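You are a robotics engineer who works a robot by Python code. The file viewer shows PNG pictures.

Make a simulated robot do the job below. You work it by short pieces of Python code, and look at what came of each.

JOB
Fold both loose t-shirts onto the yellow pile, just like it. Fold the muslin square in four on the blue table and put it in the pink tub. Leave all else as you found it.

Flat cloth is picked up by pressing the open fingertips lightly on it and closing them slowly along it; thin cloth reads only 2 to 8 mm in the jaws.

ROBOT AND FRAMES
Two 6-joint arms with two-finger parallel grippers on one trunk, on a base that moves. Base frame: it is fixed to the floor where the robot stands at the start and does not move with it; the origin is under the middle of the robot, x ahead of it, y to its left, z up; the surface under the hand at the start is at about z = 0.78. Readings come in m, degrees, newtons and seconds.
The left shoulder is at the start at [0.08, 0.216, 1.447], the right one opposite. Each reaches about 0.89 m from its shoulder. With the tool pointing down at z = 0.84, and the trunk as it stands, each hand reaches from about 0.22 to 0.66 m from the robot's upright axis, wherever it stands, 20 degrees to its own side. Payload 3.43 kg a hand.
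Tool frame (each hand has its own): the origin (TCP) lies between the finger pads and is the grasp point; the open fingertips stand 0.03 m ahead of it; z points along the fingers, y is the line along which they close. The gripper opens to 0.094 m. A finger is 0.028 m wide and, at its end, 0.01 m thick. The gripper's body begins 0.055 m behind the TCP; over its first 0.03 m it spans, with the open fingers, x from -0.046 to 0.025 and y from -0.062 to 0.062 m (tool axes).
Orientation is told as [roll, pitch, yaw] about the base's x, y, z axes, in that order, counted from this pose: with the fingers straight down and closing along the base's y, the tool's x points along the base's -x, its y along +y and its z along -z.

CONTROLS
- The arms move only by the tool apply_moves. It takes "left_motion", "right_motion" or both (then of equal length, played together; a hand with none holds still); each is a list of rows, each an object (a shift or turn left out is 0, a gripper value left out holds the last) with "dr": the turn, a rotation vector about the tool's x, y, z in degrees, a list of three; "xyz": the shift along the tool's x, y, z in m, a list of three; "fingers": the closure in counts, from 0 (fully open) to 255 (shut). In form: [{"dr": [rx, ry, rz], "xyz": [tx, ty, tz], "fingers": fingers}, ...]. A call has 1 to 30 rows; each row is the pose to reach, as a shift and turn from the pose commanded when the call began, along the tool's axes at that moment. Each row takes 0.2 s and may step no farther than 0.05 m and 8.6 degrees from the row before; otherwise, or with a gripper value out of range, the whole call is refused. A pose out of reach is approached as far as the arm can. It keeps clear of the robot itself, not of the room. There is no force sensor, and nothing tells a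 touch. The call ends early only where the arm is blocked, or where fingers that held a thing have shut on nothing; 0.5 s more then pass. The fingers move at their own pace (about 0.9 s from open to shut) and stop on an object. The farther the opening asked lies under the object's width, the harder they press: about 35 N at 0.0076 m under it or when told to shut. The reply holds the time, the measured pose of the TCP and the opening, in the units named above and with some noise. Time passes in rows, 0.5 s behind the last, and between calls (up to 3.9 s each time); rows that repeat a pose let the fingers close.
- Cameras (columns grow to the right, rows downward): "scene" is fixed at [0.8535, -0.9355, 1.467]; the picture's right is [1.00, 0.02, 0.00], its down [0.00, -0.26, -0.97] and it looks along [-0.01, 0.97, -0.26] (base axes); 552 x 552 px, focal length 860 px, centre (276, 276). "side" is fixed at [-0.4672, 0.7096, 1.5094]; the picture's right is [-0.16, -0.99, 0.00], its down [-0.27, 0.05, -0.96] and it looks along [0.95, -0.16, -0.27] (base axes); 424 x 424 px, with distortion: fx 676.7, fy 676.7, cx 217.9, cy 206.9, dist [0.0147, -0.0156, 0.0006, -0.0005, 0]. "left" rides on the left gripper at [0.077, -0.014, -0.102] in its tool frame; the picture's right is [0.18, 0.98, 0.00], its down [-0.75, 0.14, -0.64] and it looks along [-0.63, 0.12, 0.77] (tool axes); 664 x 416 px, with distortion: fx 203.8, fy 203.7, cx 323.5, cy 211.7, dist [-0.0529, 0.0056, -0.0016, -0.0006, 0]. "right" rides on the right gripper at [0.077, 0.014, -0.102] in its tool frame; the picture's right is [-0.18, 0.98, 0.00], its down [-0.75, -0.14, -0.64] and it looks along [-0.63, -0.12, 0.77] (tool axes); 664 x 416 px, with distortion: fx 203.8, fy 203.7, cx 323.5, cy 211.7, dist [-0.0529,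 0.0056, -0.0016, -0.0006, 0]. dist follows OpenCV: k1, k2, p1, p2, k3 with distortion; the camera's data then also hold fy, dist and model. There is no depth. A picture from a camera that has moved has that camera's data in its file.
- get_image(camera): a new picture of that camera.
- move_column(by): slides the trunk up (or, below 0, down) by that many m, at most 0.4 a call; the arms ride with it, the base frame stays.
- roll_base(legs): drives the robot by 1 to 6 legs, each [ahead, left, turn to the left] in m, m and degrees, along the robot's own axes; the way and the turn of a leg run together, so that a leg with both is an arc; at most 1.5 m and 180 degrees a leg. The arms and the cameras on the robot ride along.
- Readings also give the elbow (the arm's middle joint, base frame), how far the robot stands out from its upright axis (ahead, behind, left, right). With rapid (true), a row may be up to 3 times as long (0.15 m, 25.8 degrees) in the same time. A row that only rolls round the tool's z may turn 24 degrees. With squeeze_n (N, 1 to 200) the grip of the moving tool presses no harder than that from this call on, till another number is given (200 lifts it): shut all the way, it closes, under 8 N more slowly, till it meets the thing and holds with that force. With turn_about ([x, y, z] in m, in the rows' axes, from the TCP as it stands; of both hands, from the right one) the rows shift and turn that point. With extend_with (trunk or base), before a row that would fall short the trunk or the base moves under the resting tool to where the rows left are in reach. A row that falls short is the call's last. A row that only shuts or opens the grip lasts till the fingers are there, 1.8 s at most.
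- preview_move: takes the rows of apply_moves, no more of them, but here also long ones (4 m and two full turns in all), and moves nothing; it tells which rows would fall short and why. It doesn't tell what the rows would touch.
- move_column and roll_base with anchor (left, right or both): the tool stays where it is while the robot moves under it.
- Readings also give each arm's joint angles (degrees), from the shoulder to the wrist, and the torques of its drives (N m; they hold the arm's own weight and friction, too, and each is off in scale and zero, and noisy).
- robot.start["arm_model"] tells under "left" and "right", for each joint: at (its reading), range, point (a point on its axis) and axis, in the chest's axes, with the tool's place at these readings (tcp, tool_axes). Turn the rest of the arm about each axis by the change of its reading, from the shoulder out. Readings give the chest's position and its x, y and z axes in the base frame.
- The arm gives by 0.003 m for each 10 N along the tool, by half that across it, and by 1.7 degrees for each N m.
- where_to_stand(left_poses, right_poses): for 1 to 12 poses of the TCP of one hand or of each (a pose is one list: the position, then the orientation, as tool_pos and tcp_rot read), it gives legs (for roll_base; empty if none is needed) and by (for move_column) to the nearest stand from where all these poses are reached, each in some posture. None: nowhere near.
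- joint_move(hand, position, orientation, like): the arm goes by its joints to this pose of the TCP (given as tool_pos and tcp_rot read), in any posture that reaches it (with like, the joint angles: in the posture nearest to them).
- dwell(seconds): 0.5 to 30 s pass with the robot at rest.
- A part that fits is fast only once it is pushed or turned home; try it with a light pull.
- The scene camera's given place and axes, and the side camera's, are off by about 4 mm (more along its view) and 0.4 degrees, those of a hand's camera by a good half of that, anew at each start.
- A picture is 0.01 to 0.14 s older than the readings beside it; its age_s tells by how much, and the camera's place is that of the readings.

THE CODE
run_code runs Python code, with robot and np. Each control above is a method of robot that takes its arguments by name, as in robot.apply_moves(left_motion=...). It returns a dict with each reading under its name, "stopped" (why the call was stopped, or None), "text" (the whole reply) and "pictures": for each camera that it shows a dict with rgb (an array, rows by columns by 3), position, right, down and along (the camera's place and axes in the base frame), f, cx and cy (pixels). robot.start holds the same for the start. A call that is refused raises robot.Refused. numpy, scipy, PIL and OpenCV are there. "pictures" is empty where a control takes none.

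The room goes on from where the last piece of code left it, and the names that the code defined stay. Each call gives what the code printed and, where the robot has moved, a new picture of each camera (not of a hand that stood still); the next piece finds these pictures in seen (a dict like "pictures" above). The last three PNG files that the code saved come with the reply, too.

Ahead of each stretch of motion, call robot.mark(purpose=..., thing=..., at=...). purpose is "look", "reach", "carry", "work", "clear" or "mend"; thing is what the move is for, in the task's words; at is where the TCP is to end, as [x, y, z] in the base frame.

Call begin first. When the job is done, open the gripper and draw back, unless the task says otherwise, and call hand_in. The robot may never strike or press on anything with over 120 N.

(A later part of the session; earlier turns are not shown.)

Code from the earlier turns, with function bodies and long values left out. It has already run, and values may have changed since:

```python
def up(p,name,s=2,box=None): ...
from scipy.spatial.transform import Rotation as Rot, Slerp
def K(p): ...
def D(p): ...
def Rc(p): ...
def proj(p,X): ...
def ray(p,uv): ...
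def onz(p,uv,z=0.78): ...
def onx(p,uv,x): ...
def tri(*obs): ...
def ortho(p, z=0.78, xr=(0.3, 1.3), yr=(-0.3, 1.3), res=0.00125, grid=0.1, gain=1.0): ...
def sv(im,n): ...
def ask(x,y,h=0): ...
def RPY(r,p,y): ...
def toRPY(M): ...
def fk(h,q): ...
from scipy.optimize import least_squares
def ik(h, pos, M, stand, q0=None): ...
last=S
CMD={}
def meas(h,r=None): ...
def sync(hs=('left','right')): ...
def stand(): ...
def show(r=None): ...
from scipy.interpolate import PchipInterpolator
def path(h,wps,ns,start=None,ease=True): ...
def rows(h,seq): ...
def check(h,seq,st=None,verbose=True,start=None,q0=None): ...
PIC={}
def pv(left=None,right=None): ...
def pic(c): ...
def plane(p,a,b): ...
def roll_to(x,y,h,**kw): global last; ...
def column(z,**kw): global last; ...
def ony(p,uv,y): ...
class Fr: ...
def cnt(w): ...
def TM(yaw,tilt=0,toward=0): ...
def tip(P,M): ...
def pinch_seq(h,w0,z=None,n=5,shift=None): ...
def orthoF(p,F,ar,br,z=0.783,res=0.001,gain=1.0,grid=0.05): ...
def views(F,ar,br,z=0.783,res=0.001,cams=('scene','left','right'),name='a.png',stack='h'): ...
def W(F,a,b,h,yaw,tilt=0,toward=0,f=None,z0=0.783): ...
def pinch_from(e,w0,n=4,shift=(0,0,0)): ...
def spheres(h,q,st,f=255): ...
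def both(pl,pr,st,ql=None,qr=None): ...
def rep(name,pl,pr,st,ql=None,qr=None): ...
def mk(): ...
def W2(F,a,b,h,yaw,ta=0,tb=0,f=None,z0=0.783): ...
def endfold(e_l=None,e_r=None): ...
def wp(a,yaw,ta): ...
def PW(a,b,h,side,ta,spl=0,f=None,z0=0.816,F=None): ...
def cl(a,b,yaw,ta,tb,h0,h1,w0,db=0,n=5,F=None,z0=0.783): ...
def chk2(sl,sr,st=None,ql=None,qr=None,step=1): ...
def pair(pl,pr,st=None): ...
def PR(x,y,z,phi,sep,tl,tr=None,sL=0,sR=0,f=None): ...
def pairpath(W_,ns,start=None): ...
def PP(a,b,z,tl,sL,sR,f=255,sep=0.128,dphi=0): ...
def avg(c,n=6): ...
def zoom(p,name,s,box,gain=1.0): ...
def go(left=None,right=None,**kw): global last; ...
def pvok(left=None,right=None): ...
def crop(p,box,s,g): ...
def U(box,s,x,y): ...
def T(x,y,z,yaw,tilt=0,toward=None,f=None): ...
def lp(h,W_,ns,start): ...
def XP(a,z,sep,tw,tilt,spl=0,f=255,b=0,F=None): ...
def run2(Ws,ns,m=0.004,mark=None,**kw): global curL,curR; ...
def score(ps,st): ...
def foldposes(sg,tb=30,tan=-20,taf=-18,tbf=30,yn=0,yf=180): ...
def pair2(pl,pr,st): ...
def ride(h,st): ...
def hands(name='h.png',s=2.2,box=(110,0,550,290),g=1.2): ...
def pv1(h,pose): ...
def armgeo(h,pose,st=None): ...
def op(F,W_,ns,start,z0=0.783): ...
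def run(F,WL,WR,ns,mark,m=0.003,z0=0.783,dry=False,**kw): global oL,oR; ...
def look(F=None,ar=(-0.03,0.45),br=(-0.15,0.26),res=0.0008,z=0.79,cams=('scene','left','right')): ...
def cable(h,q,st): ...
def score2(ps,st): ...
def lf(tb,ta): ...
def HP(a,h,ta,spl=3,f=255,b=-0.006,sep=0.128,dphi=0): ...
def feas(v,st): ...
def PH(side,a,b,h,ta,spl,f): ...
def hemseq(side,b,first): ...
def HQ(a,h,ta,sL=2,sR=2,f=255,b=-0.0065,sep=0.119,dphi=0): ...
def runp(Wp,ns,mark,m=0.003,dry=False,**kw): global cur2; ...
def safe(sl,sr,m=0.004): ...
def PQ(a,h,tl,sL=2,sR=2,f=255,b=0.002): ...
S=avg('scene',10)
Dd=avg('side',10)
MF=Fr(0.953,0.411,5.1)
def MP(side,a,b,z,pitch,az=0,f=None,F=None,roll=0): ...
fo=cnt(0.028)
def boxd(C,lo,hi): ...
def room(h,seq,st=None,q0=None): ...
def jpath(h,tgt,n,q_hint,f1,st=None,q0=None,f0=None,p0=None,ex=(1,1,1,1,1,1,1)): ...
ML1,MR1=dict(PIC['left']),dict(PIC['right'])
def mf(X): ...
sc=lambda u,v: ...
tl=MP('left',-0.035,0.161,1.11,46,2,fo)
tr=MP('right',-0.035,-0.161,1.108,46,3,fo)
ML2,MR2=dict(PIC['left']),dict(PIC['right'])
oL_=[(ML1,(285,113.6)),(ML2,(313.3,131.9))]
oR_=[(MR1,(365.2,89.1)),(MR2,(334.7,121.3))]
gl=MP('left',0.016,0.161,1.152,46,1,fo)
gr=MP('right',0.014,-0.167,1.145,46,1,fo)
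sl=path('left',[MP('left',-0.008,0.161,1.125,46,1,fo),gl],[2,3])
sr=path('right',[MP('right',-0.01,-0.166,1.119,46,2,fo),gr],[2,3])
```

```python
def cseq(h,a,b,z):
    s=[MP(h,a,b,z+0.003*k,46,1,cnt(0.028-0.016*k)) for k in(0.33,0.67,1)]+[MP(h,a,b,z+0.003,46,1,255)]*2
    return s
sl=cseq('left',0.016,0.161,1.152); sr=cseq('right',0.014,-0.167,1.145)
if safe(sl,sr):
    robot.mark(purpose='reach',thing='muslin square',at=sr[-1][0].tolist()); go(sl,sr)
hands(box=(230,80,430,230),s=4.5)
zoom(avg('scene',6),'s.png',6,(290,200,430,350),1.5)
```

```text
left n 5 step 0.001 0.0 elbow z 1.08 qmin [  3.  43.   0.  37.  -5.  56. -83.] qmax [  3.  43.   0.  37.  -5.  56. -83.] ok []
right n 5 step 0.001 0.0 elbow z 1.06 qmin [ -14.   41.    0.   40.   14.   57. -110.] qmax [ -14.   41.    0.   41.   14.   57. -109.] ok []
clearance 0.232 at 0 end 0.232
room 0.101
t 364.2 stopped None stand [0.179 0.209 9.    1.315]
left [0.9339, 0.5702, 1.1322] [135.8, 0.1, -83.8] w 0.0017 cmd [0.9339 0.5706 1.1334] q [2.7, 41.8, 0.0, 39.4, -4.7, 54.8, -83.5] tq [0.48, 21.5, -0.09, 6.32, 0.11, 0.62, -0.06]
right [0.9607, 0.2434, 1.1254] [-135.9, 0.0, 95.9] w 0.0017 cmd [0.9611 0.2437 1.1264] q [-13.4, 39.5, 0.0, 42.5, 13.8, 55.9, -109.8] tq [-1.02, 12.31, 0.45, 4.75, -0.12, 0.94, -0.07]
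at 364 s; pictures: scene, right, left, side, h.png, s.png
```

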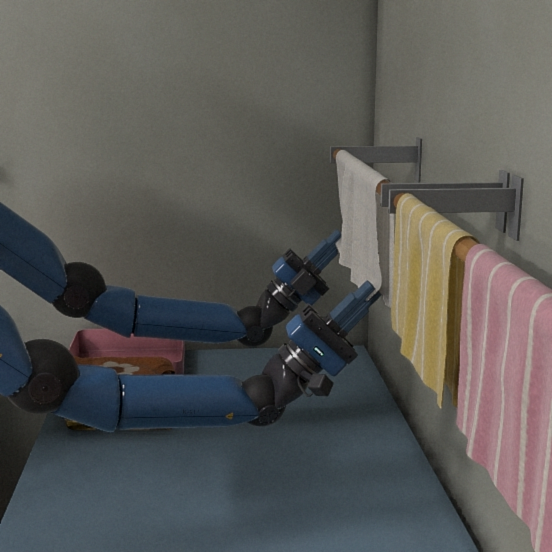

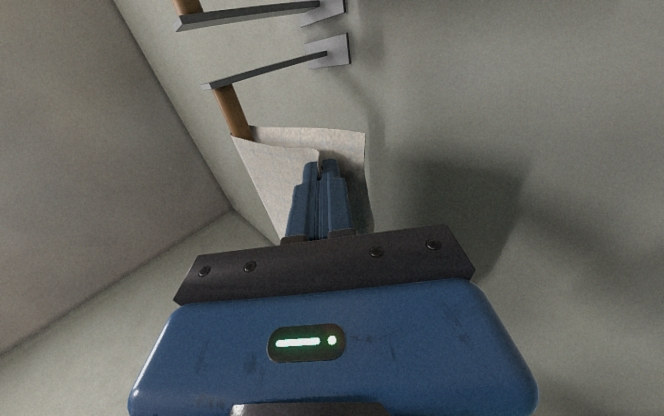

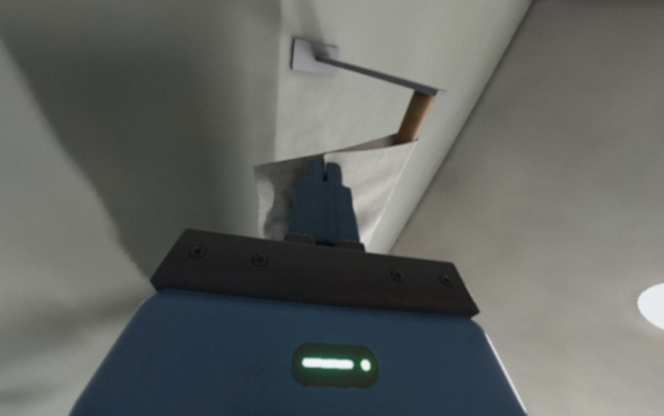

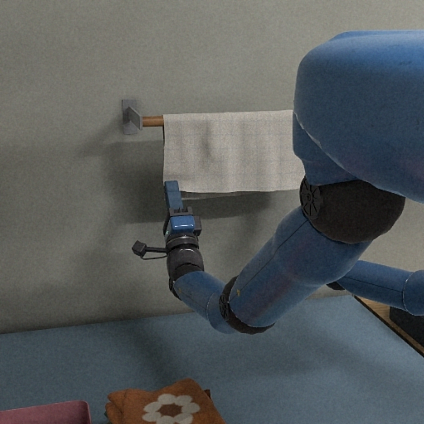

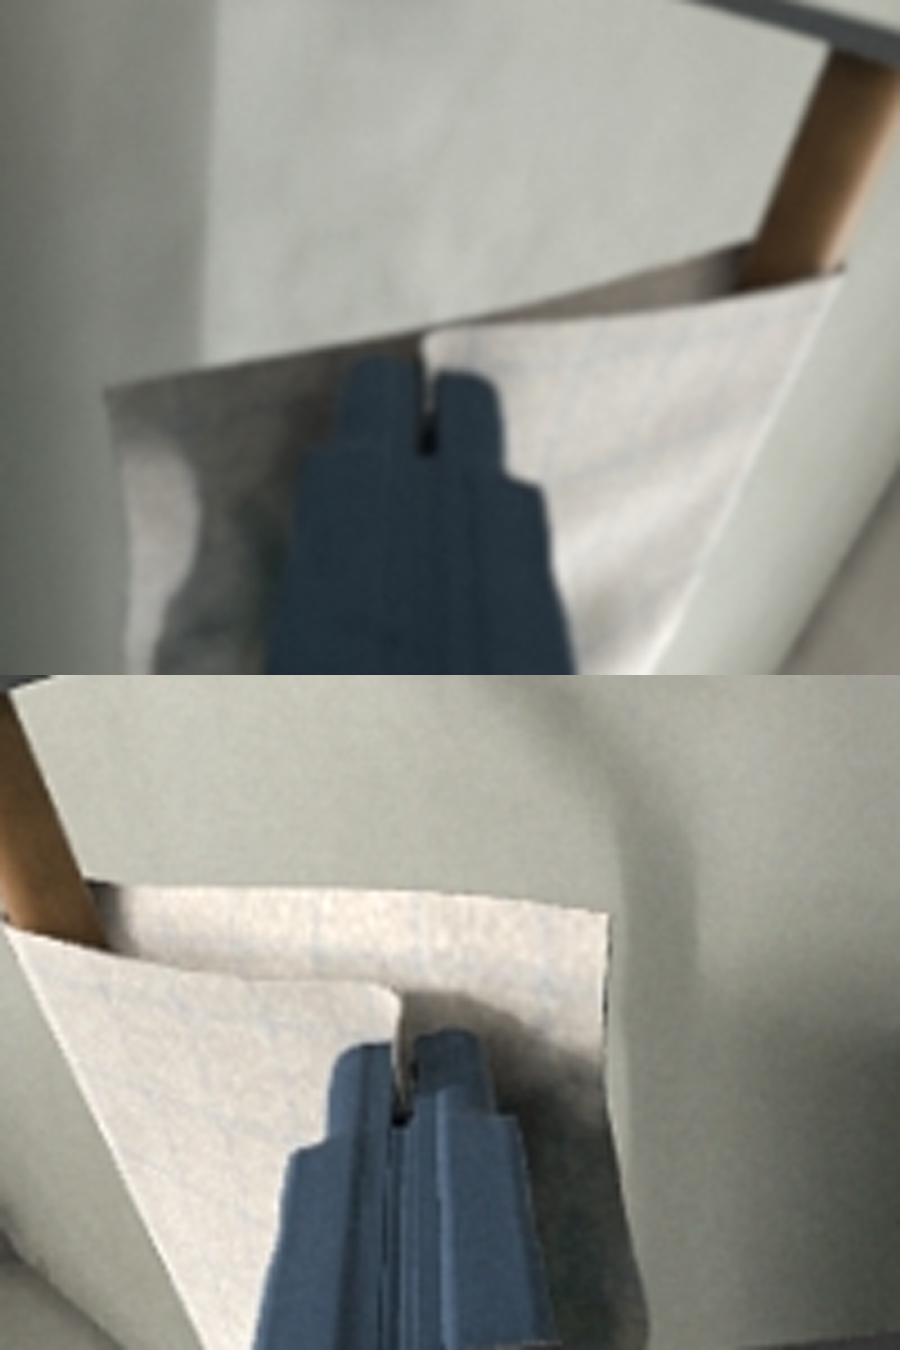

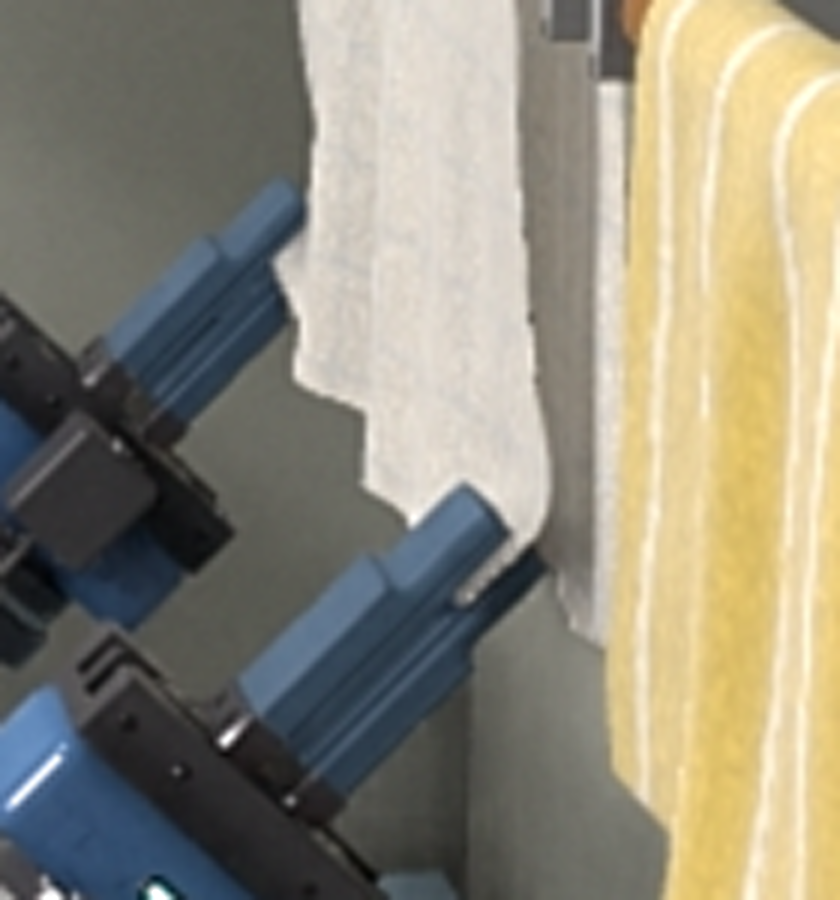

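```python
SEP=0.326
def mpair(F,a,z,pitch,f=255,b=0,sep=SEP,azL=0,azR=0): return MP('left',a,b+sep/2,z,pitch,azL,f,F),MP('right',a,b-sep/2,z,pitch,azR,f,F)
def feas2(pl,pr,st,ql=(-5,10,0,90,0,-60,-90),qr=(-5,10,0,90,0,-60,-90)):
    a,b,d=both(pl,pr,st,list(ql),list(qr)); e=max(a[1]+a[2]*0.003,b[1]+b[2]*0.003); cb=min(cable('left',a[0],st),cable('right',b[0],st))
    g=min(room('left',[pl],st,a[0]),room('right',[pr],st,b[0]))
    return '%s%3d/%3d/%3d'%('ok ' if e<0.002 and d>0.003 and cb>0.016 and g>0.02 else 'e%02d'%min(99,e*1000),d*1000,cb*1000,g*1000)
for phi in(-5,-15,-25):
    c=np.array([0.61,0.265]); u=np.array([np.cos(np.radians(phi)),np.sin(np.radians(phi))]); o=c-0.09*u; F=Fr(o[0],o[1],phi)
    print('phi',phi,'corners',[F(a,b,0)[:2].round(3).tolist() for a in(0,0.185) for b in(0.183,-0.183)])
    for st in((0.08,0.18,0,1.45),(0.10,0.18,-6,1.45)):
        print(st,' '.join(feas2(*mpair(F,a,z,p),st) for a,z,p in((-0.01,1.13,-40),(0.1,1.04,-55),(0.23,0.92,-72),(0.13,0.89,-55),(0.02,0.795,-42),(-0.02,0.80,-45))))
    G=Fr(c[0],c[1],phi+90)
    for st in((0.18,-0.06,50,1.3),(0.185,-0.02,50,1.3),(0.18,-0.06,58,1.3),(0.18,-0.10,54,1.3)):
        out=[]
        for a,h,ta,sl_,sr_ in((0.165,0,0,4,4),(0,0.13,-45,4,4),(-0.16,0.012,-35,12,4),(-0.19,0.02,-28,12,4),(-0.01,0,5,4,4)):
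            q=G(a,0,0); out.append(feas2(*PR(q[0],q[1],0.782+h,G.deg,0.14,ta,ta,sl_,sr_,200),st))
        print('  2nd',st,' '.join(out))
```

```text
phi -5 corners [[0.536, 0.455], [0.504, 0.091], [0.721, 0.439], [0.689, 0.074]]
(0.08, 0.18, 0, 1.45) e18218/ 43/127 ok 229/ 92/122 ok 229/113/159 ok 229/ 97/ 99 e00229/ 59/-10 e00223/ 45/  0
(0.1, 0.18, -6, 1.45) e48182/ 26/160 ok 229/ 76/127 ok 229/100/159 ok 229/ 82/ 99 e00217/ 42/-10 e00205/ 28/  0
  2nd (0.18, -0.06, 50, 1.3) e16 54/107/ 36 ok  54/ 22/ 53 e00 15/-22/ 46 e00 15/-24/ 46 ok  52/ 76/ 81
  2nd (0.185, -0.02, 50, 1.3) ok  58/100/ 36 e00 48/  8/ 49 e00 -6/-36/ 47 e00 -6/-38/ 47 ok  43/ 65/ 76
  2nd (0.18, -0.06, 58, 1.3) ok  58/ 91/ 36 e00 50/  7/ 49 e00  0/-34/ 47 e00  0/-36/ 48 ok  45/ 59/ 79
  2nd (0.18, -0.1, 54, 1.3) e34 51/106/ 36 ok  58/ 28/ 56 e00 28/-15/ 46 e00 29/-17/ 46 ok  58/ 77/ 91
phi -15 corners [[0.57, 0.465], [0.476, 0.112], [0.749, 0.417], [0.654, 0.064]]
(0.08, 0.18, 0, 1.45) e00156/ 13/116 ok 221/ 79/135 ok 229/113/178 ok 218/ 87/102 e00186/ 32/-10 e00169/ 15/  0
(0.1, 0.18, -6, 1.45) e03125/ -2/135 ok 214/ 63/138 ok 229/100/178 ok 212/ 71/102 e00167/ 15/-10 e00146/  0/  0
  2nd (0.18, -0.06, 50, 1.3) e13 56/105/ 28 ok  58/ 28/ 49 e00 50/-18/ 47 e00 51/-21/ 51 ok  58/ 79/ 84
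  2nd (0.185, -0.02, 50, 1.3) ok  58/ 99/ 28 e00 58/ 14/ 46 e00 24/-33/ 48 e00 25/-36/ 53 ok  58/ 69/ 74
  2nd (0.18, -0.06, 58, 1.3) ok  58/ 89/ 28 e00 58/ 14/ 46 e00 31/-29/ 50 e00 32/-32/ 55 ok  58/ 62/ 76
  2nd (0.18, -0.1, 54, 1.3) e29 56/104/ 30 ok  58/ 35/ 50 e00 64/ -8/ 47 e00 64/-11/ 51 ok  58/ 80/ 91
phi -25 corners [[0.606, 0.469], [0.451, 0.137], [0.773, 0.391], [0.619, 0.059]]
(0.08, 0.18, 0, 1.45) e08104/ -5/110 ok 190/ 64/155 ok 214/111/201 ok 185/ 75/103 e00142/ 12/-10 e00124/ -3/ -1
(0.1, 0.18, -6, 1.45) e08 76/-21/123 ok 181/ 48/156 ok 212/ 98/201 ok 178/ 59/103 e00125/ -4/-10 e00104/-20/ -1
  2nd (0.18, -0.06, 50, 1.3) e06 57/103/ 27 ok  58/ 37/ 46 e00 73/ -8/ 44 e00 73/-11/ 46 ok  58/ 82/ 80
  2nd (0.185, -0.02, 50, 1.3) ok  58/ 97/ 27 ok  58/ 22/ 46 e00 64/-26/ 44 e00 62/-29/ 46 ok  58/ 72/ 69
  2nd (0.18, -0.06, 58, 1.3) e25 69/ 87/ 39 ok  58/ 22/ 45 e00 72/-19/ 45 e00 70/-21/ 47 ok  58/ 65/ 71
  2nd (0.18, -0.1, 54, 1.3) e30 67/101/ 42 ok  58/ 44/ 47 e00 73/  4/ 44 e00 73/  1/ 46 ok  58/ 83/ 86
at 364 s; pictures: none, as the robot has not moved
```

```python
phi=-12; c=np.array([0.62,0.25]); u=np.array([np.cos(np.radians(phi)),np.sin(np.radians(phi))]); o=c-0.09*u; M1=Fr(o[0],o[1],phi)
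print('corners',[M1(a,b,0)[:2].round(3).tolist() for a in(0,0.185) for b in(0.183,-0.183)])
for st in((0.08,0.17,0,1.47),(0.10,0.17,0,1.47),(0.10,0.16,3,1.47),(0.07,0.17,-3,1.45)):
    print(st,' '.join(feas2(*mpair(M1,a,z,p),st) for a,z,p in((-0.01,1.13,-42),(0.1,1.04,-55),(0.23,0.92,-72),(0.13,0.89,-58),(0.02,0.795,-55),(-0.02,0.805,-55))))
G=Fr(c[0],c[1],phi+90)
def second(st):
    out=[]
    for a,h,ta,sl_,sr_ in((0.165,0,0,3,3),(0.09,0.11,-30,3,3),(0,0.13,-40,4,4),(-0.16,0.012,-35,4,4),(-0.19,0.02,-28,4,4),(-0.01,0,5,4,4)):
        q=G(a,0,0); out.append(feas2(*PR(q[0],q[1],0.782+h,G.deg,0.14,ta,ta,sl_,sr_,200),st))
    print('  2nd',st,' '.join(out))
for st in((0.185,-0.04,50,1.3),(0.185,-0.05,52,1.28),(0.16,-0.14,50,1.3),(0.16,-0.18,52,1.3),(0.15,-0.15,42,1.3),(0.12,-0.14,48,1.3),(0.18,-0.2,56,1.3)): second(st)
```

```text
corners [[0.57, 0.448], [0.494, 0.09], [0.751, 0.409], [0.675, 0.051]]
(0.08, 0.17, 0, 1.47) ok 188/ 31/141 ok 229/ 86/152 ok 229/114/185 ok 228/ 95/115 e00214/ 62/ 13 ok 204/ 46/ 23
(0.1, 0.17, 0, 1.47) ok 179/ 21/147 ok 229/ 83/151 ok 229/113/185 ok 228/ 92/115 e00212/ 56/ 13 ok 199/ 37/ 23
(0.1, 0.16, 3, 1.47) ok 178/ 21/146 ok 227/ 85/154 ok 229/117/185 ok 226/ 95/115 e00210/ 57/ 13 ok 197/ 38/ 23
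(0.07, 0.17, -3, 1.45) ok 182/ 31/123 ok 229/ 82/142 ok 229/109/185 ok 227/ 90/115 e00211/ 60/ 13 ok 199/ 44/ 23
  2nd (0.185, -0.04, 50, 1.3) ok  55/ 99/ 45 ok  55/ 58/ 75 ok  58/ 19/ 50 e00  2/-30/ 49 e00  5/-32/ 51 ok  54/ 68/ 78
  2nd (0.185, -0.05, 52, 1.28) ok  55/ 97/ 45 ok  55/ 57/ 59 ok  58/ 19/ 32 e00  8/-30/ 31 e00  9/-32/ 31 ok  51/ 67/ 62
  2nd (0.16, -0.14, 50, 1.3) e77 47/112/ 54 ok  55/ 82/115 ok  58/ 52/ 70 e00 41/  5/ 45 e00 42/  3/ 45 ok  58/ 90/103
  2nd (0.16, -0.18, 52, 1.3) e99 55/113/ 69 ok  55/ 87/129 ok  58/ 60/ 78 e00 50/ 15/ 45 e00 51/ 13/ 46 ok  58/ 94/118
  2nd (0.15, -0.15, 42, 1.3) e99 30/107/ 46 ok  55/100/104 ok  58/ 71/ 77 ok  47/ 23/ 46 ok  48/ 21/ 47 ok  58/107/ 95
  2nd (0.12, -0.14, 48, 1.3) e99 49/112/ 64 ok  55/ 83/134 ok  58/ 55/ 84 e00 35/ 11/ 46 e00 36/  9/ 47 ok  58/ 91/120
  2nd (0.18, -0.2, 56, 1.3) e95 63/110/ 76 ok  55/ 85/131 ok  58/ 59/ 74 e00 56/ 15/ 45 e00 57/ 13/ 45 ok  58/ 92/123
at 364 s; pictures: none, as the robot has not moved
```

```python
def mpath(F,W_,ns,start):
    """rows: a,b,z,pitch,sep,azL,azR,turn,f ; both fingertips"""
    A=np.array([start]+list(W_),float); t=np.r_[0,np.cumsum(ns)]; V=PchipInterpolator(t,A)(np.arange(1,t[-1]+1)); sl=[];sr=[]
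    for a,b,z,p,s,aL,aR,tn,f in V:
        q=F(a,b,0); l,r=mpair(Fr(q[0],q[1],F.deg+tn),0,z,p,int(round(f)),0,s,aL,aR); sl.append(l); sr.append(r)
    return sl,sr
def runm(F,W_,ns,mark,dry=False,**kw):
    global curm
    sl,sr=mpath(F,W_,ns,curm)
    if safe(sl,sr) and not dry:
        robot.mark(purpose=mark[0],thing=mark[1],at=sr[-1][0].tolist())
        if go(sl,sr,**kw): curm=list(W_[-1]); return True
    return False
curm=[0.015,-0.003,1.1515,46,0.328,1,1,0,255]
if runm(MF,[[-0.05,-0.003,1.135,44,0.33,1,2,0,255],[-0.15,-0.003,1.125,38,0.33,2,5,0,255]],[3,4],('carry','muslin square')):
    r=column(1.47); print(r['stopped']); curm[2]+=0.155
zoom(avg('scene',3),'s.png',3,(150,100,450,400),1.5); hands()
```

```text
left n 7 step 0.027 1.9 elbow z 0.96 qmin [  3.   6.   0.  47. -13.  28. -82.] qmax [  6.  37.   0.  94.  -6.  52. -74.] ok []
right n 7 step 0.027 2.1 elbow z 0.96 qmin [ -20.    6.    0.   50.   15.   32. -126.] qmax [ -14.   35.    0.   95.   28.   52. -111.] ok []
clearance 0.233 at 0 end 0.237
room 0.038
t 366.7 stopped None stand [0.179 0.209 9.    1.315]
left [0.764, 0.5557, 1.107] [128.1, 0.3, -82.8] w 0.0017 cmd [0.7657 0.5561 1.1065] q [5.5, 5.5, 0.0, 95.0, -12.4, 28.3, -74.7] tq [0.23, 11.13, -0.07, 6.72, 0.25, 0.68, -0.08]
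right [0.794, 0.2264, 1.1055] [-128.4, -0.3, 99.8] w 0.0017 cmd [0.7953 0.2262 1.1065] q [-19.6, 5.5, 0.0, 94.7, 28.1, 32.9, -125.8] tq [-1.0, 6.92, -0.23, 4.72, -0.32, 1.01, 0.04]
t 369.5 stopped None stand [0.179 0.209 9.    1.469]
left [0.7648, 0.5558, 1.2604] [128.1, 0.3, -82.8] w 0.0017 cmd [0.7648 0.5558 1.2604] q [5.5, 5.5, 0.0, 95.0, -12.4, 28.3, -74.8] tq [0.49, 11.71, -0.02, 6.96, 0.04, 0.62, 0.01]
right [0.7947, 0.2266, 1.26] [-127.8, -0.3, 99.8] w 0.0017 cmd [0.7947 0.2266 1.26  ] q [-19.7, 5.3, 0.0, 95.4, 29.1, 32.1, -126.8] tq [-1.24, 7.01, -0.08, 5.25, -0.25, 0.89, 0.05]
None
at 371 s; pictures: scene, right, left, side, s.png, h.png
```

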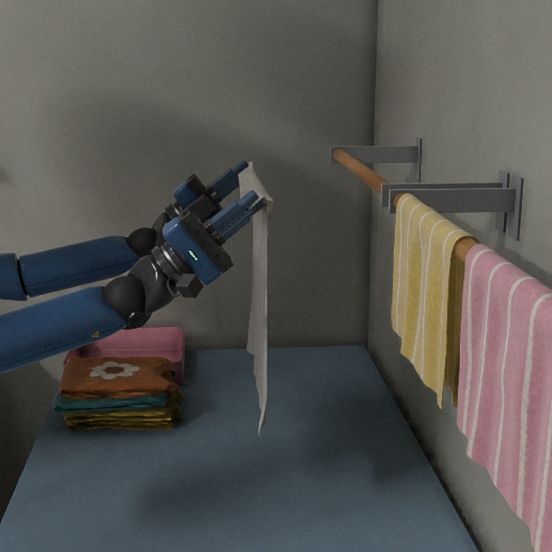

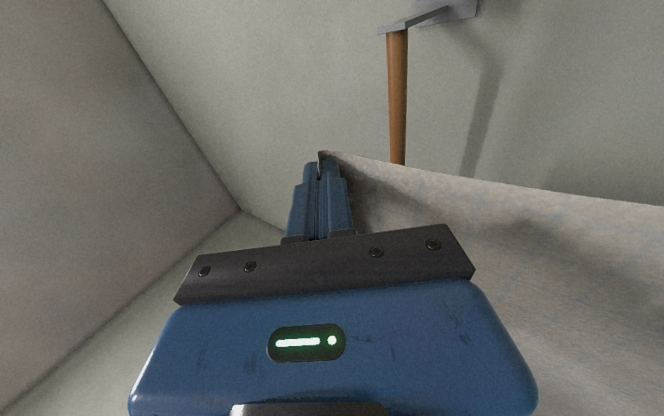

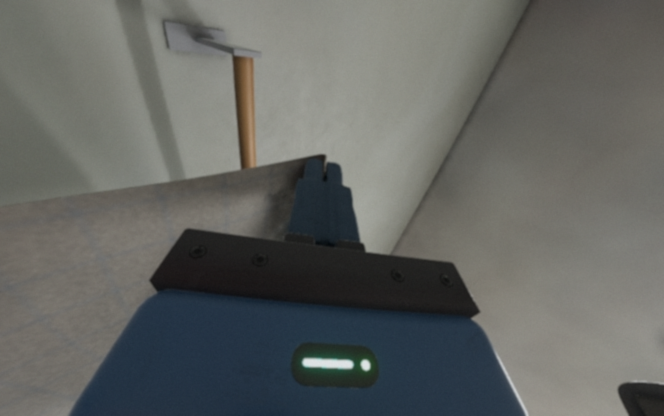

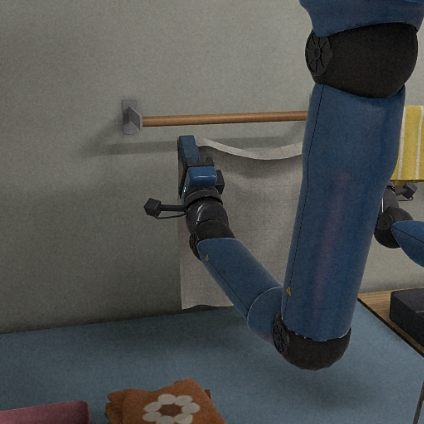

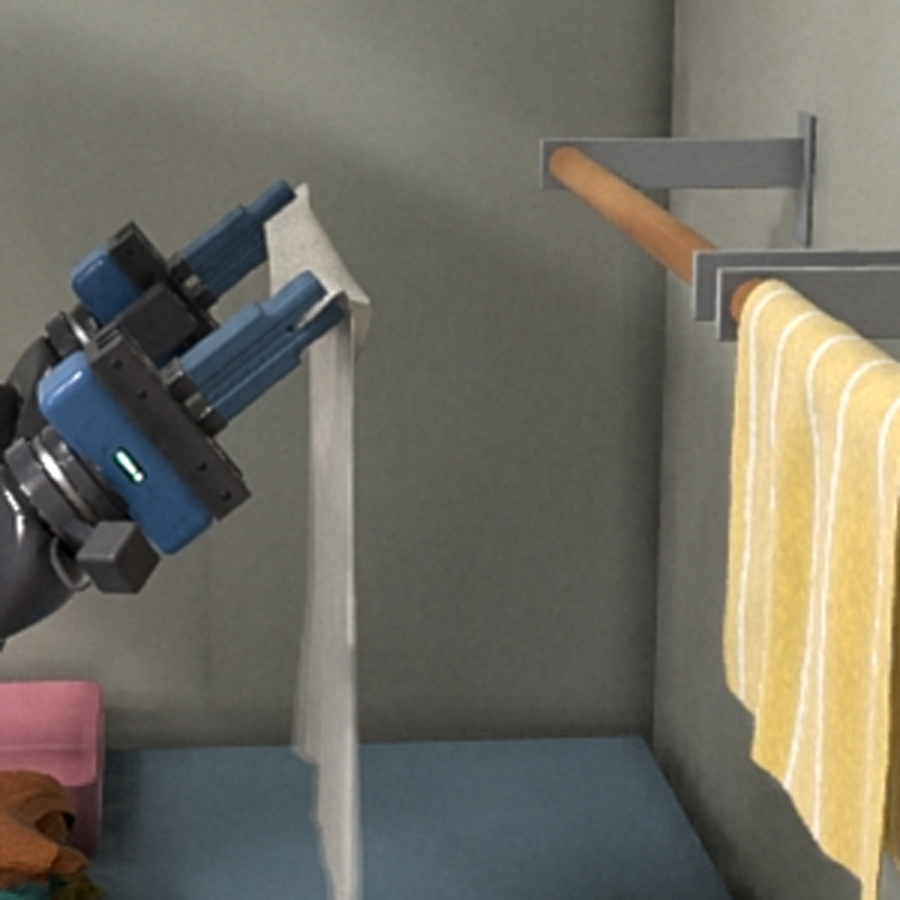

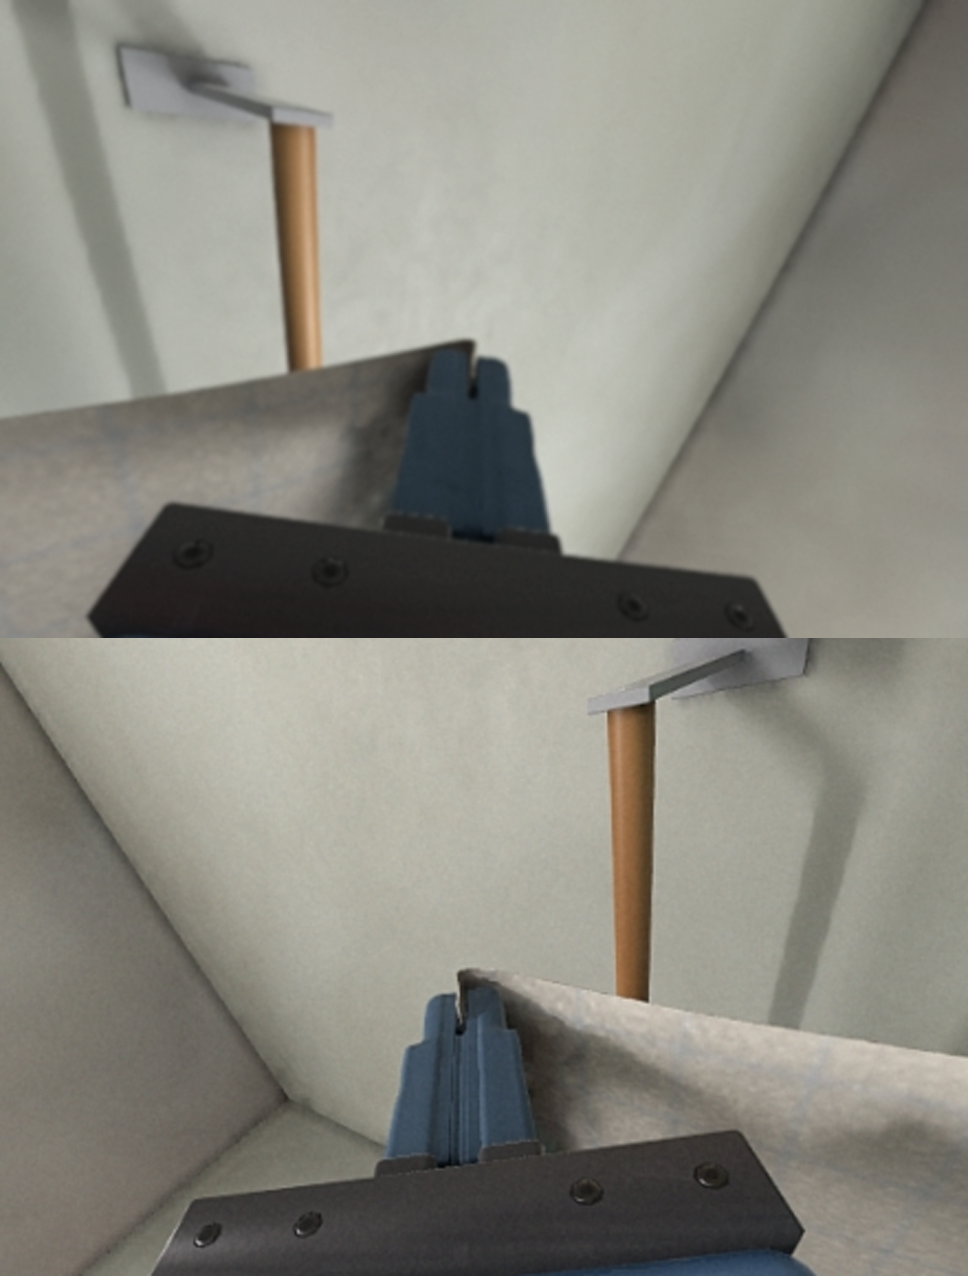

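```python
robot.mark(purpose='carry',thing='muslin square',at=[0.73,0.09,1.26])
r=roll_to(0.10,0.17,0); print(r['stopped'])
def tips(): return [CMD[h][0]+0.03*CMD[h][1][:,2] for h in('left','right')]
tl,tr=tips(); c_=(tl+tr)/2; d=tl-tr; ang=np.degrees(np.arctan2(d[1],d[0]))-90
o=np.array([0.62,0.247])-0.09*u; M1=Fr(o[0],o[1],-12)
ab=M1.inv(c_)[0]; curm=[ab[0],ab[1],c_[2],38,np.linalg.norm(d),2,5,ang+12,255]; print(np.round(curm,3))
def showq(sl,sr):
    for h,s in(('left',sl),('right',sr)):
        q=last[h+'_joint angles']; Q=[]
        for p,M,f in s: q=ik(h,p,M,stand(),q)[0]; Q.append(q)
        Q=np.array(Q).round(0).astype(int); print(h,'q1',Q[:,0].tolist(),'\n   q5',Q[:,4].tolist(),'\n   q6',Q[:,5].tolist(),'\n   q7',Q[:,6].tolist())
Wm=[[0.15,0.0,1.25,14,0.333,0,13,9,255],[0.09,0,1.21,-12,0.334,0,12,7,255],[0.0,0,1.16,-42,0.334,0,3,1,255]]
sl,sr=mpath(M1,Wm,[4,4,6],curm); showq(sl,sr); print(safe(sl,sr))
```

```text
t 372.3 stopped None stand [0.098 0.174 0.    1.469]
left [0.7261, 0.4172, 1.2638] [127.9, 0.2, -91.9] w 0.0017 cmd [0.7261 0.4172 1.2638] q [5.4, 5.3, 0.0, 95.6, -12.4, 27.6, -74.6] tq [0.68, 11.47, -0.08, 6.63, 0.18, 0.61, 0.02]
right [0.704, 0.0874, 1.2618] [-128.0, -0.3, 91.0] w 0.0017 cmd [0.704  0.0874 1.2618] q [-19.5, 5.2, 0.0, 95.5, 28.5, 31.9, -126.2] tq [-0.7, 7.27, 0.24, 4.42, -0.27, 0.92, -0.07]
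None
[2.050e-01 3.000e-02 1.281e+00 3.800e+01 3.290e-01 2.000e+00 5.000e+00
 8.149e+00 2.550e+02]
left q1 [4, 4, 4, 5, 6, 8, 9, 11, 12, 14, 15, 17, 18, 19] 
   q5 [-17, -32, -85, -138, -153, -157, -159, -159, -159, -159, -159, -159, -158, -158] 
   q6 [19, 11, 6, 11, 20, 30, 40, 49, 58, 66, 74, 81, 88, 94] 
   q7 [-70, -56, -3, 50, 65, 70, 72, 73, 73, 73, 73, 72, 71, 71]
right q1 [-17, -15, -14, -14, -14, -16, -17, -19, -22, -28, -37, -49, -61, -69] 
   q5 [30, 38, 79, 80, 80, 80, 81, 82, 83, 86, 91, 98, 106, 112] 
   q6 [21, 12, 5, 3, 3, 4, 5, 7, 11, 18, 30, 46, 62, 74] 
   q7 [-126, -131, -171, -171, -171, -171, -171, -171, -171, -171, -171, -171, -171, -171]
left n 14 step 0.020 6.8 elbow z 1.11 qmin [   4.  -14.    0.  104. -159.    6.  -70.] qmax [ 19.   1.   0. 146. -17.  94.  73.] ok []
right n 14 step 0.019 6.9 elbow z 1.11 qmin [ -69.  -34.    0.  104.   30.    3. -171.] qmax [ -14.   -0.    0.  138.  112.   74. -126.] BAD [(3, np.float64(0.007), np.float64(4.7)), (4, np.float64(0.014), np.float64(9.6)), (5, np.float64(0.021), np.float64(14.6)), (6, np.float64(0.028), np.float64(19.5)), (7, np.float64(0.035), np.float64(23.8)), (8, np.float64(0.041), np.float64(27.7)), (9, np.float64(0.047), np.float64(31.4)), (10, np.float64(0.053), np.float64(34.6))]
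clearance 0.201 at 13 end 0.201
room 0.134
False
at 373 s; pictures: scene, right, left, side
```

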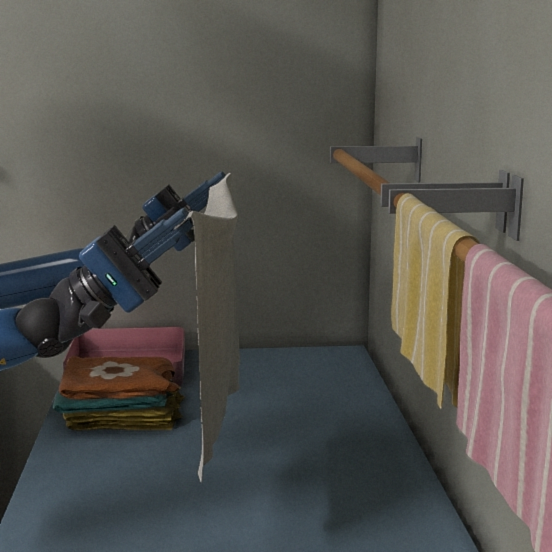

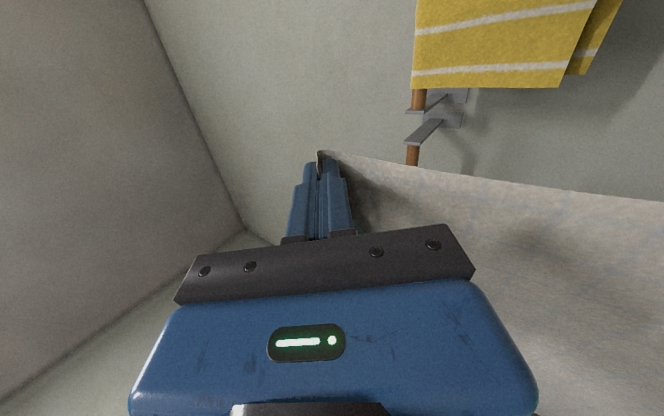

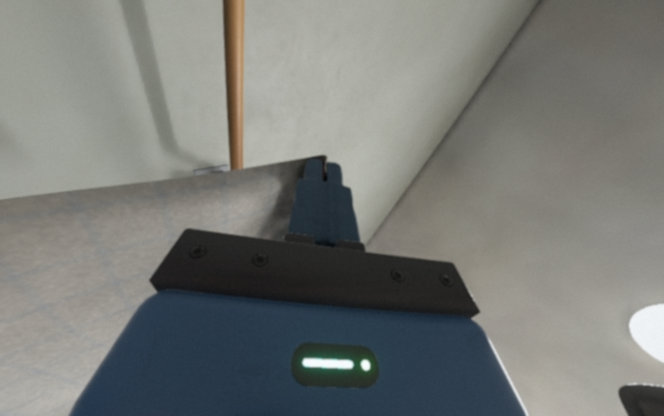

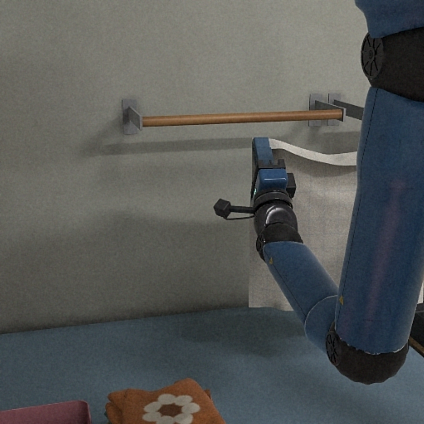

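```python
def through(h,seq,q_end_hint):
    """same fingertip places and pitches, but with the forearm roll changing evenly"""
    st=stand(); Rb=Rot.from_euler('z',st[2],degrees=True).as_matrix(); o=np.array([st[0],st[1],st[3]])
    q=np.array(last[h+'_joint angles'],float); qe=ik(h,seq[-1][0],seq[-1][1],st,q_end_hint)[0]; r0=q[4]; out=[]; n=len(seq)
    for i,(p,M,f) in enumerate(seq):
        k=(i+1)/n; r5=r0+(qe[4]-r0)*min(1,k*1.4); t=p+0.03*M[:,2]; pt=np.arcsin(M[2,2])
        def full(v): return np.array([v[0],v[1],0,v[2],r5,v[3],v[4]])
        def res(v):
            a,B,_=fk(h,full(v)); a=Rb@a+o; B=Rb@B
            return np.r_[(a+0.03*B[:,2]-t)*5,np.arcsin(B[2,2])-pt,B[2,0]]
        q=full(least_squares(res,q[[0,1,3,5,6]]).x); B=Rb@fk(h,q)[1]; out.append((t-0.03*B[:,2],B,f))
    out[-1]=seq[-1]; return out
Wm=[[0.15,0.012,1.25,12,0.334,0,0,6,255],[0.08,0.002,1.205,-16,0.335,0,0,3,255],[-0.005,0,1.155,-42,0.335,0,0,0,255]]
sl,sr=mpath(M1,Wm,[4,5,6],curm)
sl=through('left',sl,[10,-10,0,130,0,-80,-90]); sr=through('right',sr,[-10,-10,0,130,0,-80,-90]); showq(sl,sr)
print([int(np.degrees(np.arctan2(M[1,2],M[0,2]))) for p,M,f in sl]); print([int(np.degrees(np.arctan2(M[1,2],M[0,2]))) for p,M,f in sr])
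print(safe(sl,sr))
```

```text
left q1 [4, 3, 2, 3, 3, 4, 6, 8, 11, 13, 16, 17, 18, 19, 20] 
   q5 [-9, -6, -2, 1, 4, 8, 11, 14, 17, 21, 23, 23, 23, 23, 23] 
   q6 [17, 7, -3, -12, -21, -30, -38, -47, -55, -63, -71, -77, -83, -88, -93] 
   q7 [-80, -84, -88, -91, -94, -97, -99, -102, -104, -107, -109, -109, -110, -110, -111]
right q1 [-16, -14, -14, -14, -15, -18, -22, -26, -32, -38, -43, -45, -48, -50, -52] 
   q5 [22, 15, 8, 2, -5, -12, -19, -25, -32, -39, -44, -44, -44, -44, -44] 
   q6 [18, 7, -3, -12, -20, -29, -39, -48, -59, -70, -81, -88, -94, -100, -105] 
   q7 [-115, -106, -98, -91, -85, -80, -74, -69, -64, -59, -55, -54, -54, -52, -51]
[0, 2, 2, 2, 1, 0, 0, -2, -4, -6, -8, -9, -10, -11, -11]
[8, 12, 13, 14, 13, 12, 10, 7, 3, -1, -5, -7, -8, -10, -11]
left n 15 step 0.016 7.2 elbow z 1.11 qmin [   2.  -12.    0.  104.   -9.  -93. -111.] qmax [ 20.   1.   0. 145.  23.  17. -80.] ok []
right n 15 step 0.019 10.1 elbow z 1.11 qmin [ -52.  -17.    0.  106.  -44. -105. -115.] qmax [-14.  -1.   0. 145.  22.  18. -51.] ok []
clearance 0.191 at 14 end 0.191
room 0.134
False
at 373 s; pictures: none, as the robot has not moved
```

```python
Wm=[[0.15,0.012,1.25,12,0.334,0,0,6,255],[0.085,0.002,1.205,-16,0.335,0,0,3,255],[0.0,0,1.15,-42,0.335,0,0,0,255]]
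sl,sr=mpath(M1,Wm,[5,6,7],curm)
sl=through('left',sl,[10,-10,0,130,0,-80,-90]); sr=through('right',sr,[-10,-10,0,130,0,-80,-90])
if safe(sl,sr):
    robot.mark(purpose='carry',thing='muslin square',at=sr[-1][0].tolist())
    if go(sl,sr): curm=list(Wm[-1])
zoom(avg('scene',3),'s.png',3,(0,220,300,552),1.5); hands(box=(0,0,664,330),s=1.6)
```

```text
left n 18 step 0.013 5.7 elbow z 1.11 qmin [   2.  -11.    0.  102.  -10.  -92. -111.] qmax [ 19.   2.   0. 144.  23.  19. -79.] ok []
right n 18 step 0.015 8.3 elbow z 1.11 qmin [ -50.  -16.    0.  104.  -43. -104. -117.] qmax [-14.   0.   0. 144.  23.  20. -50.] ok []
clearance 0.194 at 17 end 0.194
room 0.134
t 380.8 stopped None stand [0.098 0.174 0.    1.469]
left [0.5499, 0.4362, 1.1667] [48.0, -0.2, -101.9] w 0.0017 cmd [0.545  0.4342 1.1701] q [19.8, -8.4, 0.0, 143.5, 23.1, -91.5, -111.6] tq [0.58, 4.34, -0.07, 5.5, 0.42, 0.62, -0.05]
right [0.4796, 0.109, 1.1684] [-48.2, 0.4, 78.0] w 0.0017 cmd [0.4753 0.1065 1.1701] q [-50.7, -7.7, 0.0, 143.1, -43.1, -103.7, -50.4] tq [-0.87, 2.19, 0.28, 3.86, -0.64, 0.91, 0.06]
at 383 s; pictures: scene, right, left, side, s.png, h.png
```

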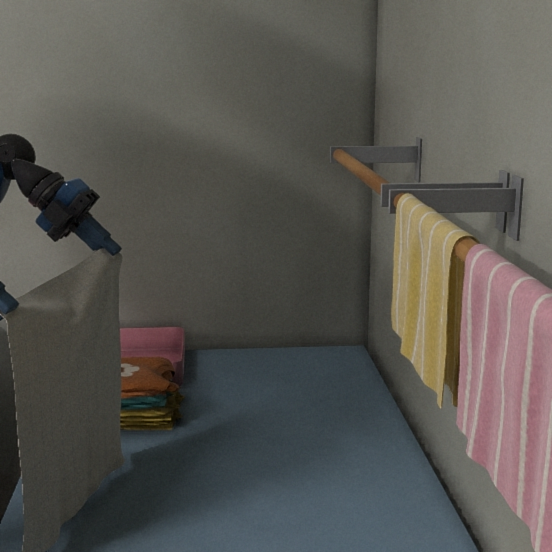

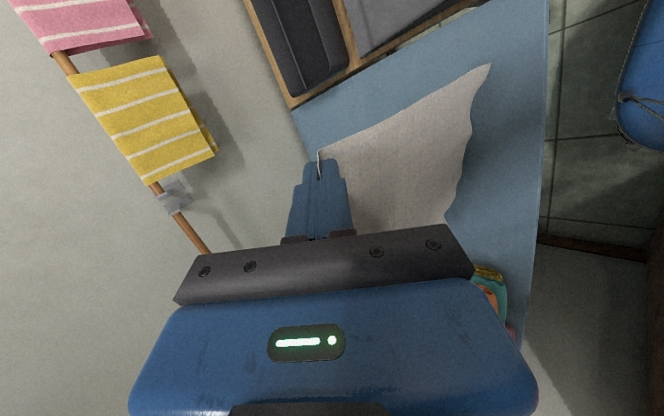

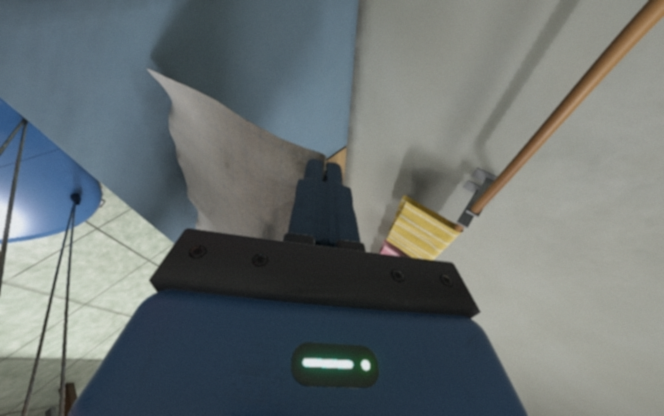

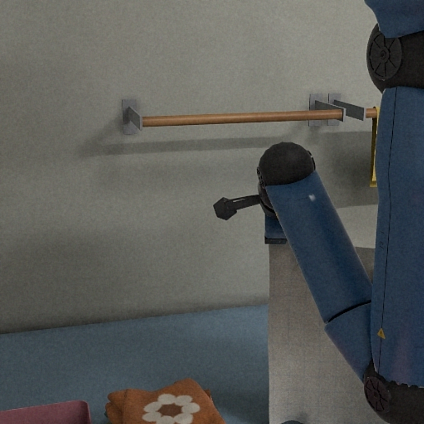

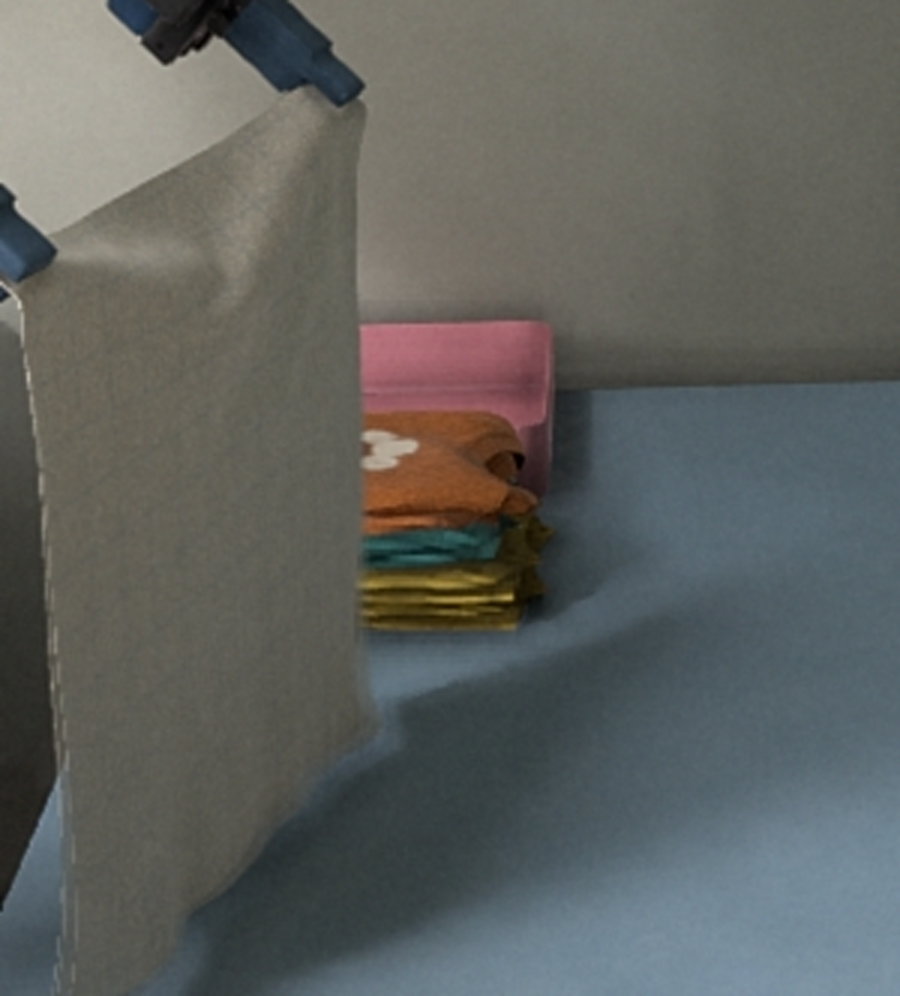

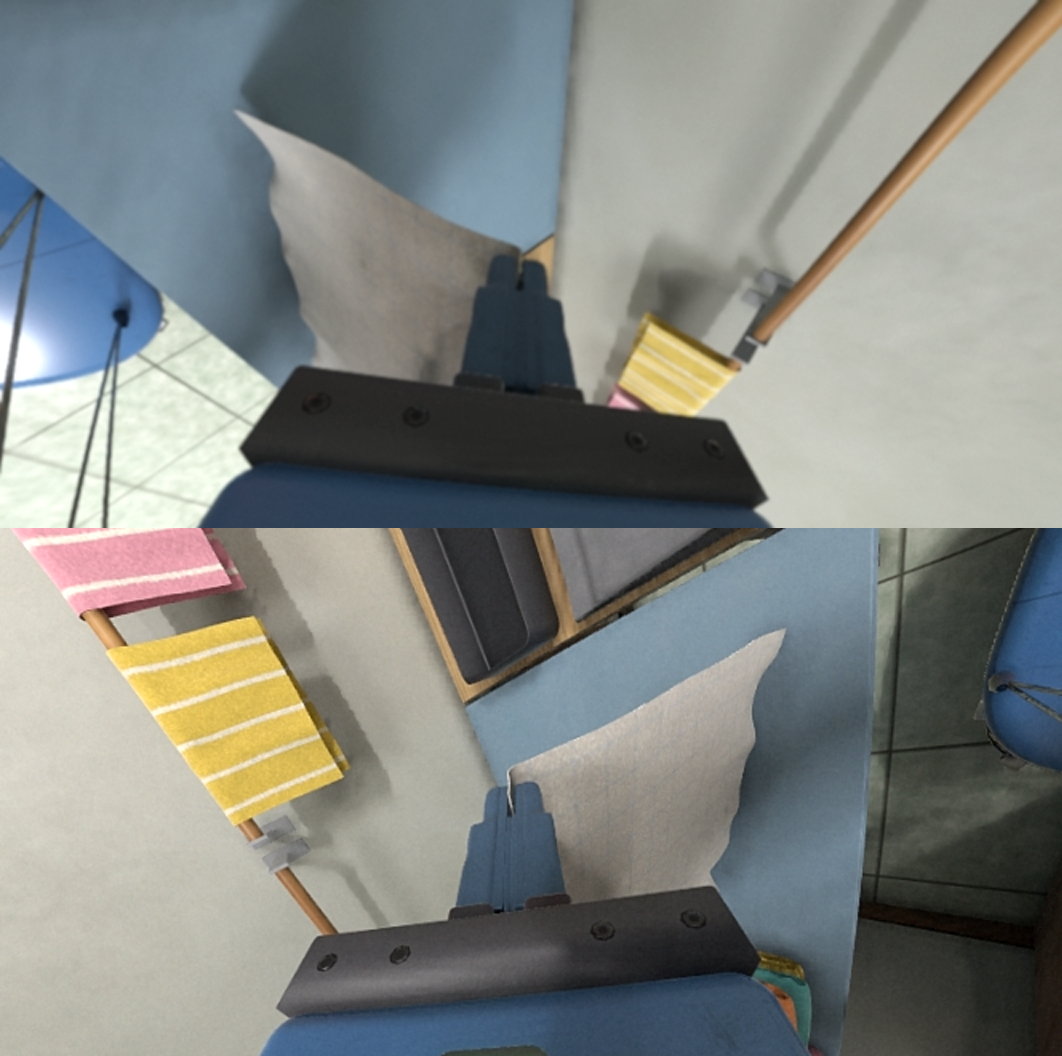

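```python
Wm=[[0.025,0,1.128,-44,0.336,0,0,0,255],[0.07,0,1.09,-50,0.336,0,0,0,255],[0.16,0,1.0,-62,0.336,0,0,0,255],[0.24,0,0.918,-72,0.336,0,0,0,255]]
print(runm(M1,Wm,[2,3,4,4],('work','muslin square')))
hands(box=(0,0,664,330),s=1.6); look(M1,(-0.08,0.33),(-0.25,0.25),res=0.001,z=0.782); zoom(PIC['scene'],'s.png',3,(0,330,330,552),1.5)
```

```text
left n 13 step 0.035 3.2 elbow z 1.11 qmin [   1.   -8.    0.   53.    4.  -91. -111.] qmax [  18.   35.    0.  141.   21.  -70. -103.] ok []
right n 13 step 0.035 3.2 elbow z 1.11 qmin [ -47.   -8.    0.   72.  -40. -102.  -65.] qmax [-13.  23.   0. 142.  -8. -79. -51.] ok []
clearance 0.204 at 0 end 0.24
room 0.134
t 386.4 stopped None stand [0.098 0.174 0.    1.469]
left [0.7971, 0.3845, 0.9431] [17.8, -0.2, -102.1] w 0.0017 cmd [0.7926 0.3821 0.9465] q [1.0, 35.7, 0.0, 50.4, 4.5, -68.9, -104.0] tq [0.05, 19.25, -0.07, 6.27, 0.05, 0.23, 0.03]
right [0.7267, 0.0548, 0.9444] [-18.0, 0.1, 77.8] w 0.0017 cmd [0.7227 0.0534 0.9465] q [-12.9, 23.5, 0.0, 70.9, -7.8, -78.2, -64.5] tq [-1.43, 9.37, 0.23, 4.5, -0.22, 0.56, -0.01]
True
at 387 s; pictures: scene, right, left, side, h.png, o.png, s.png
```

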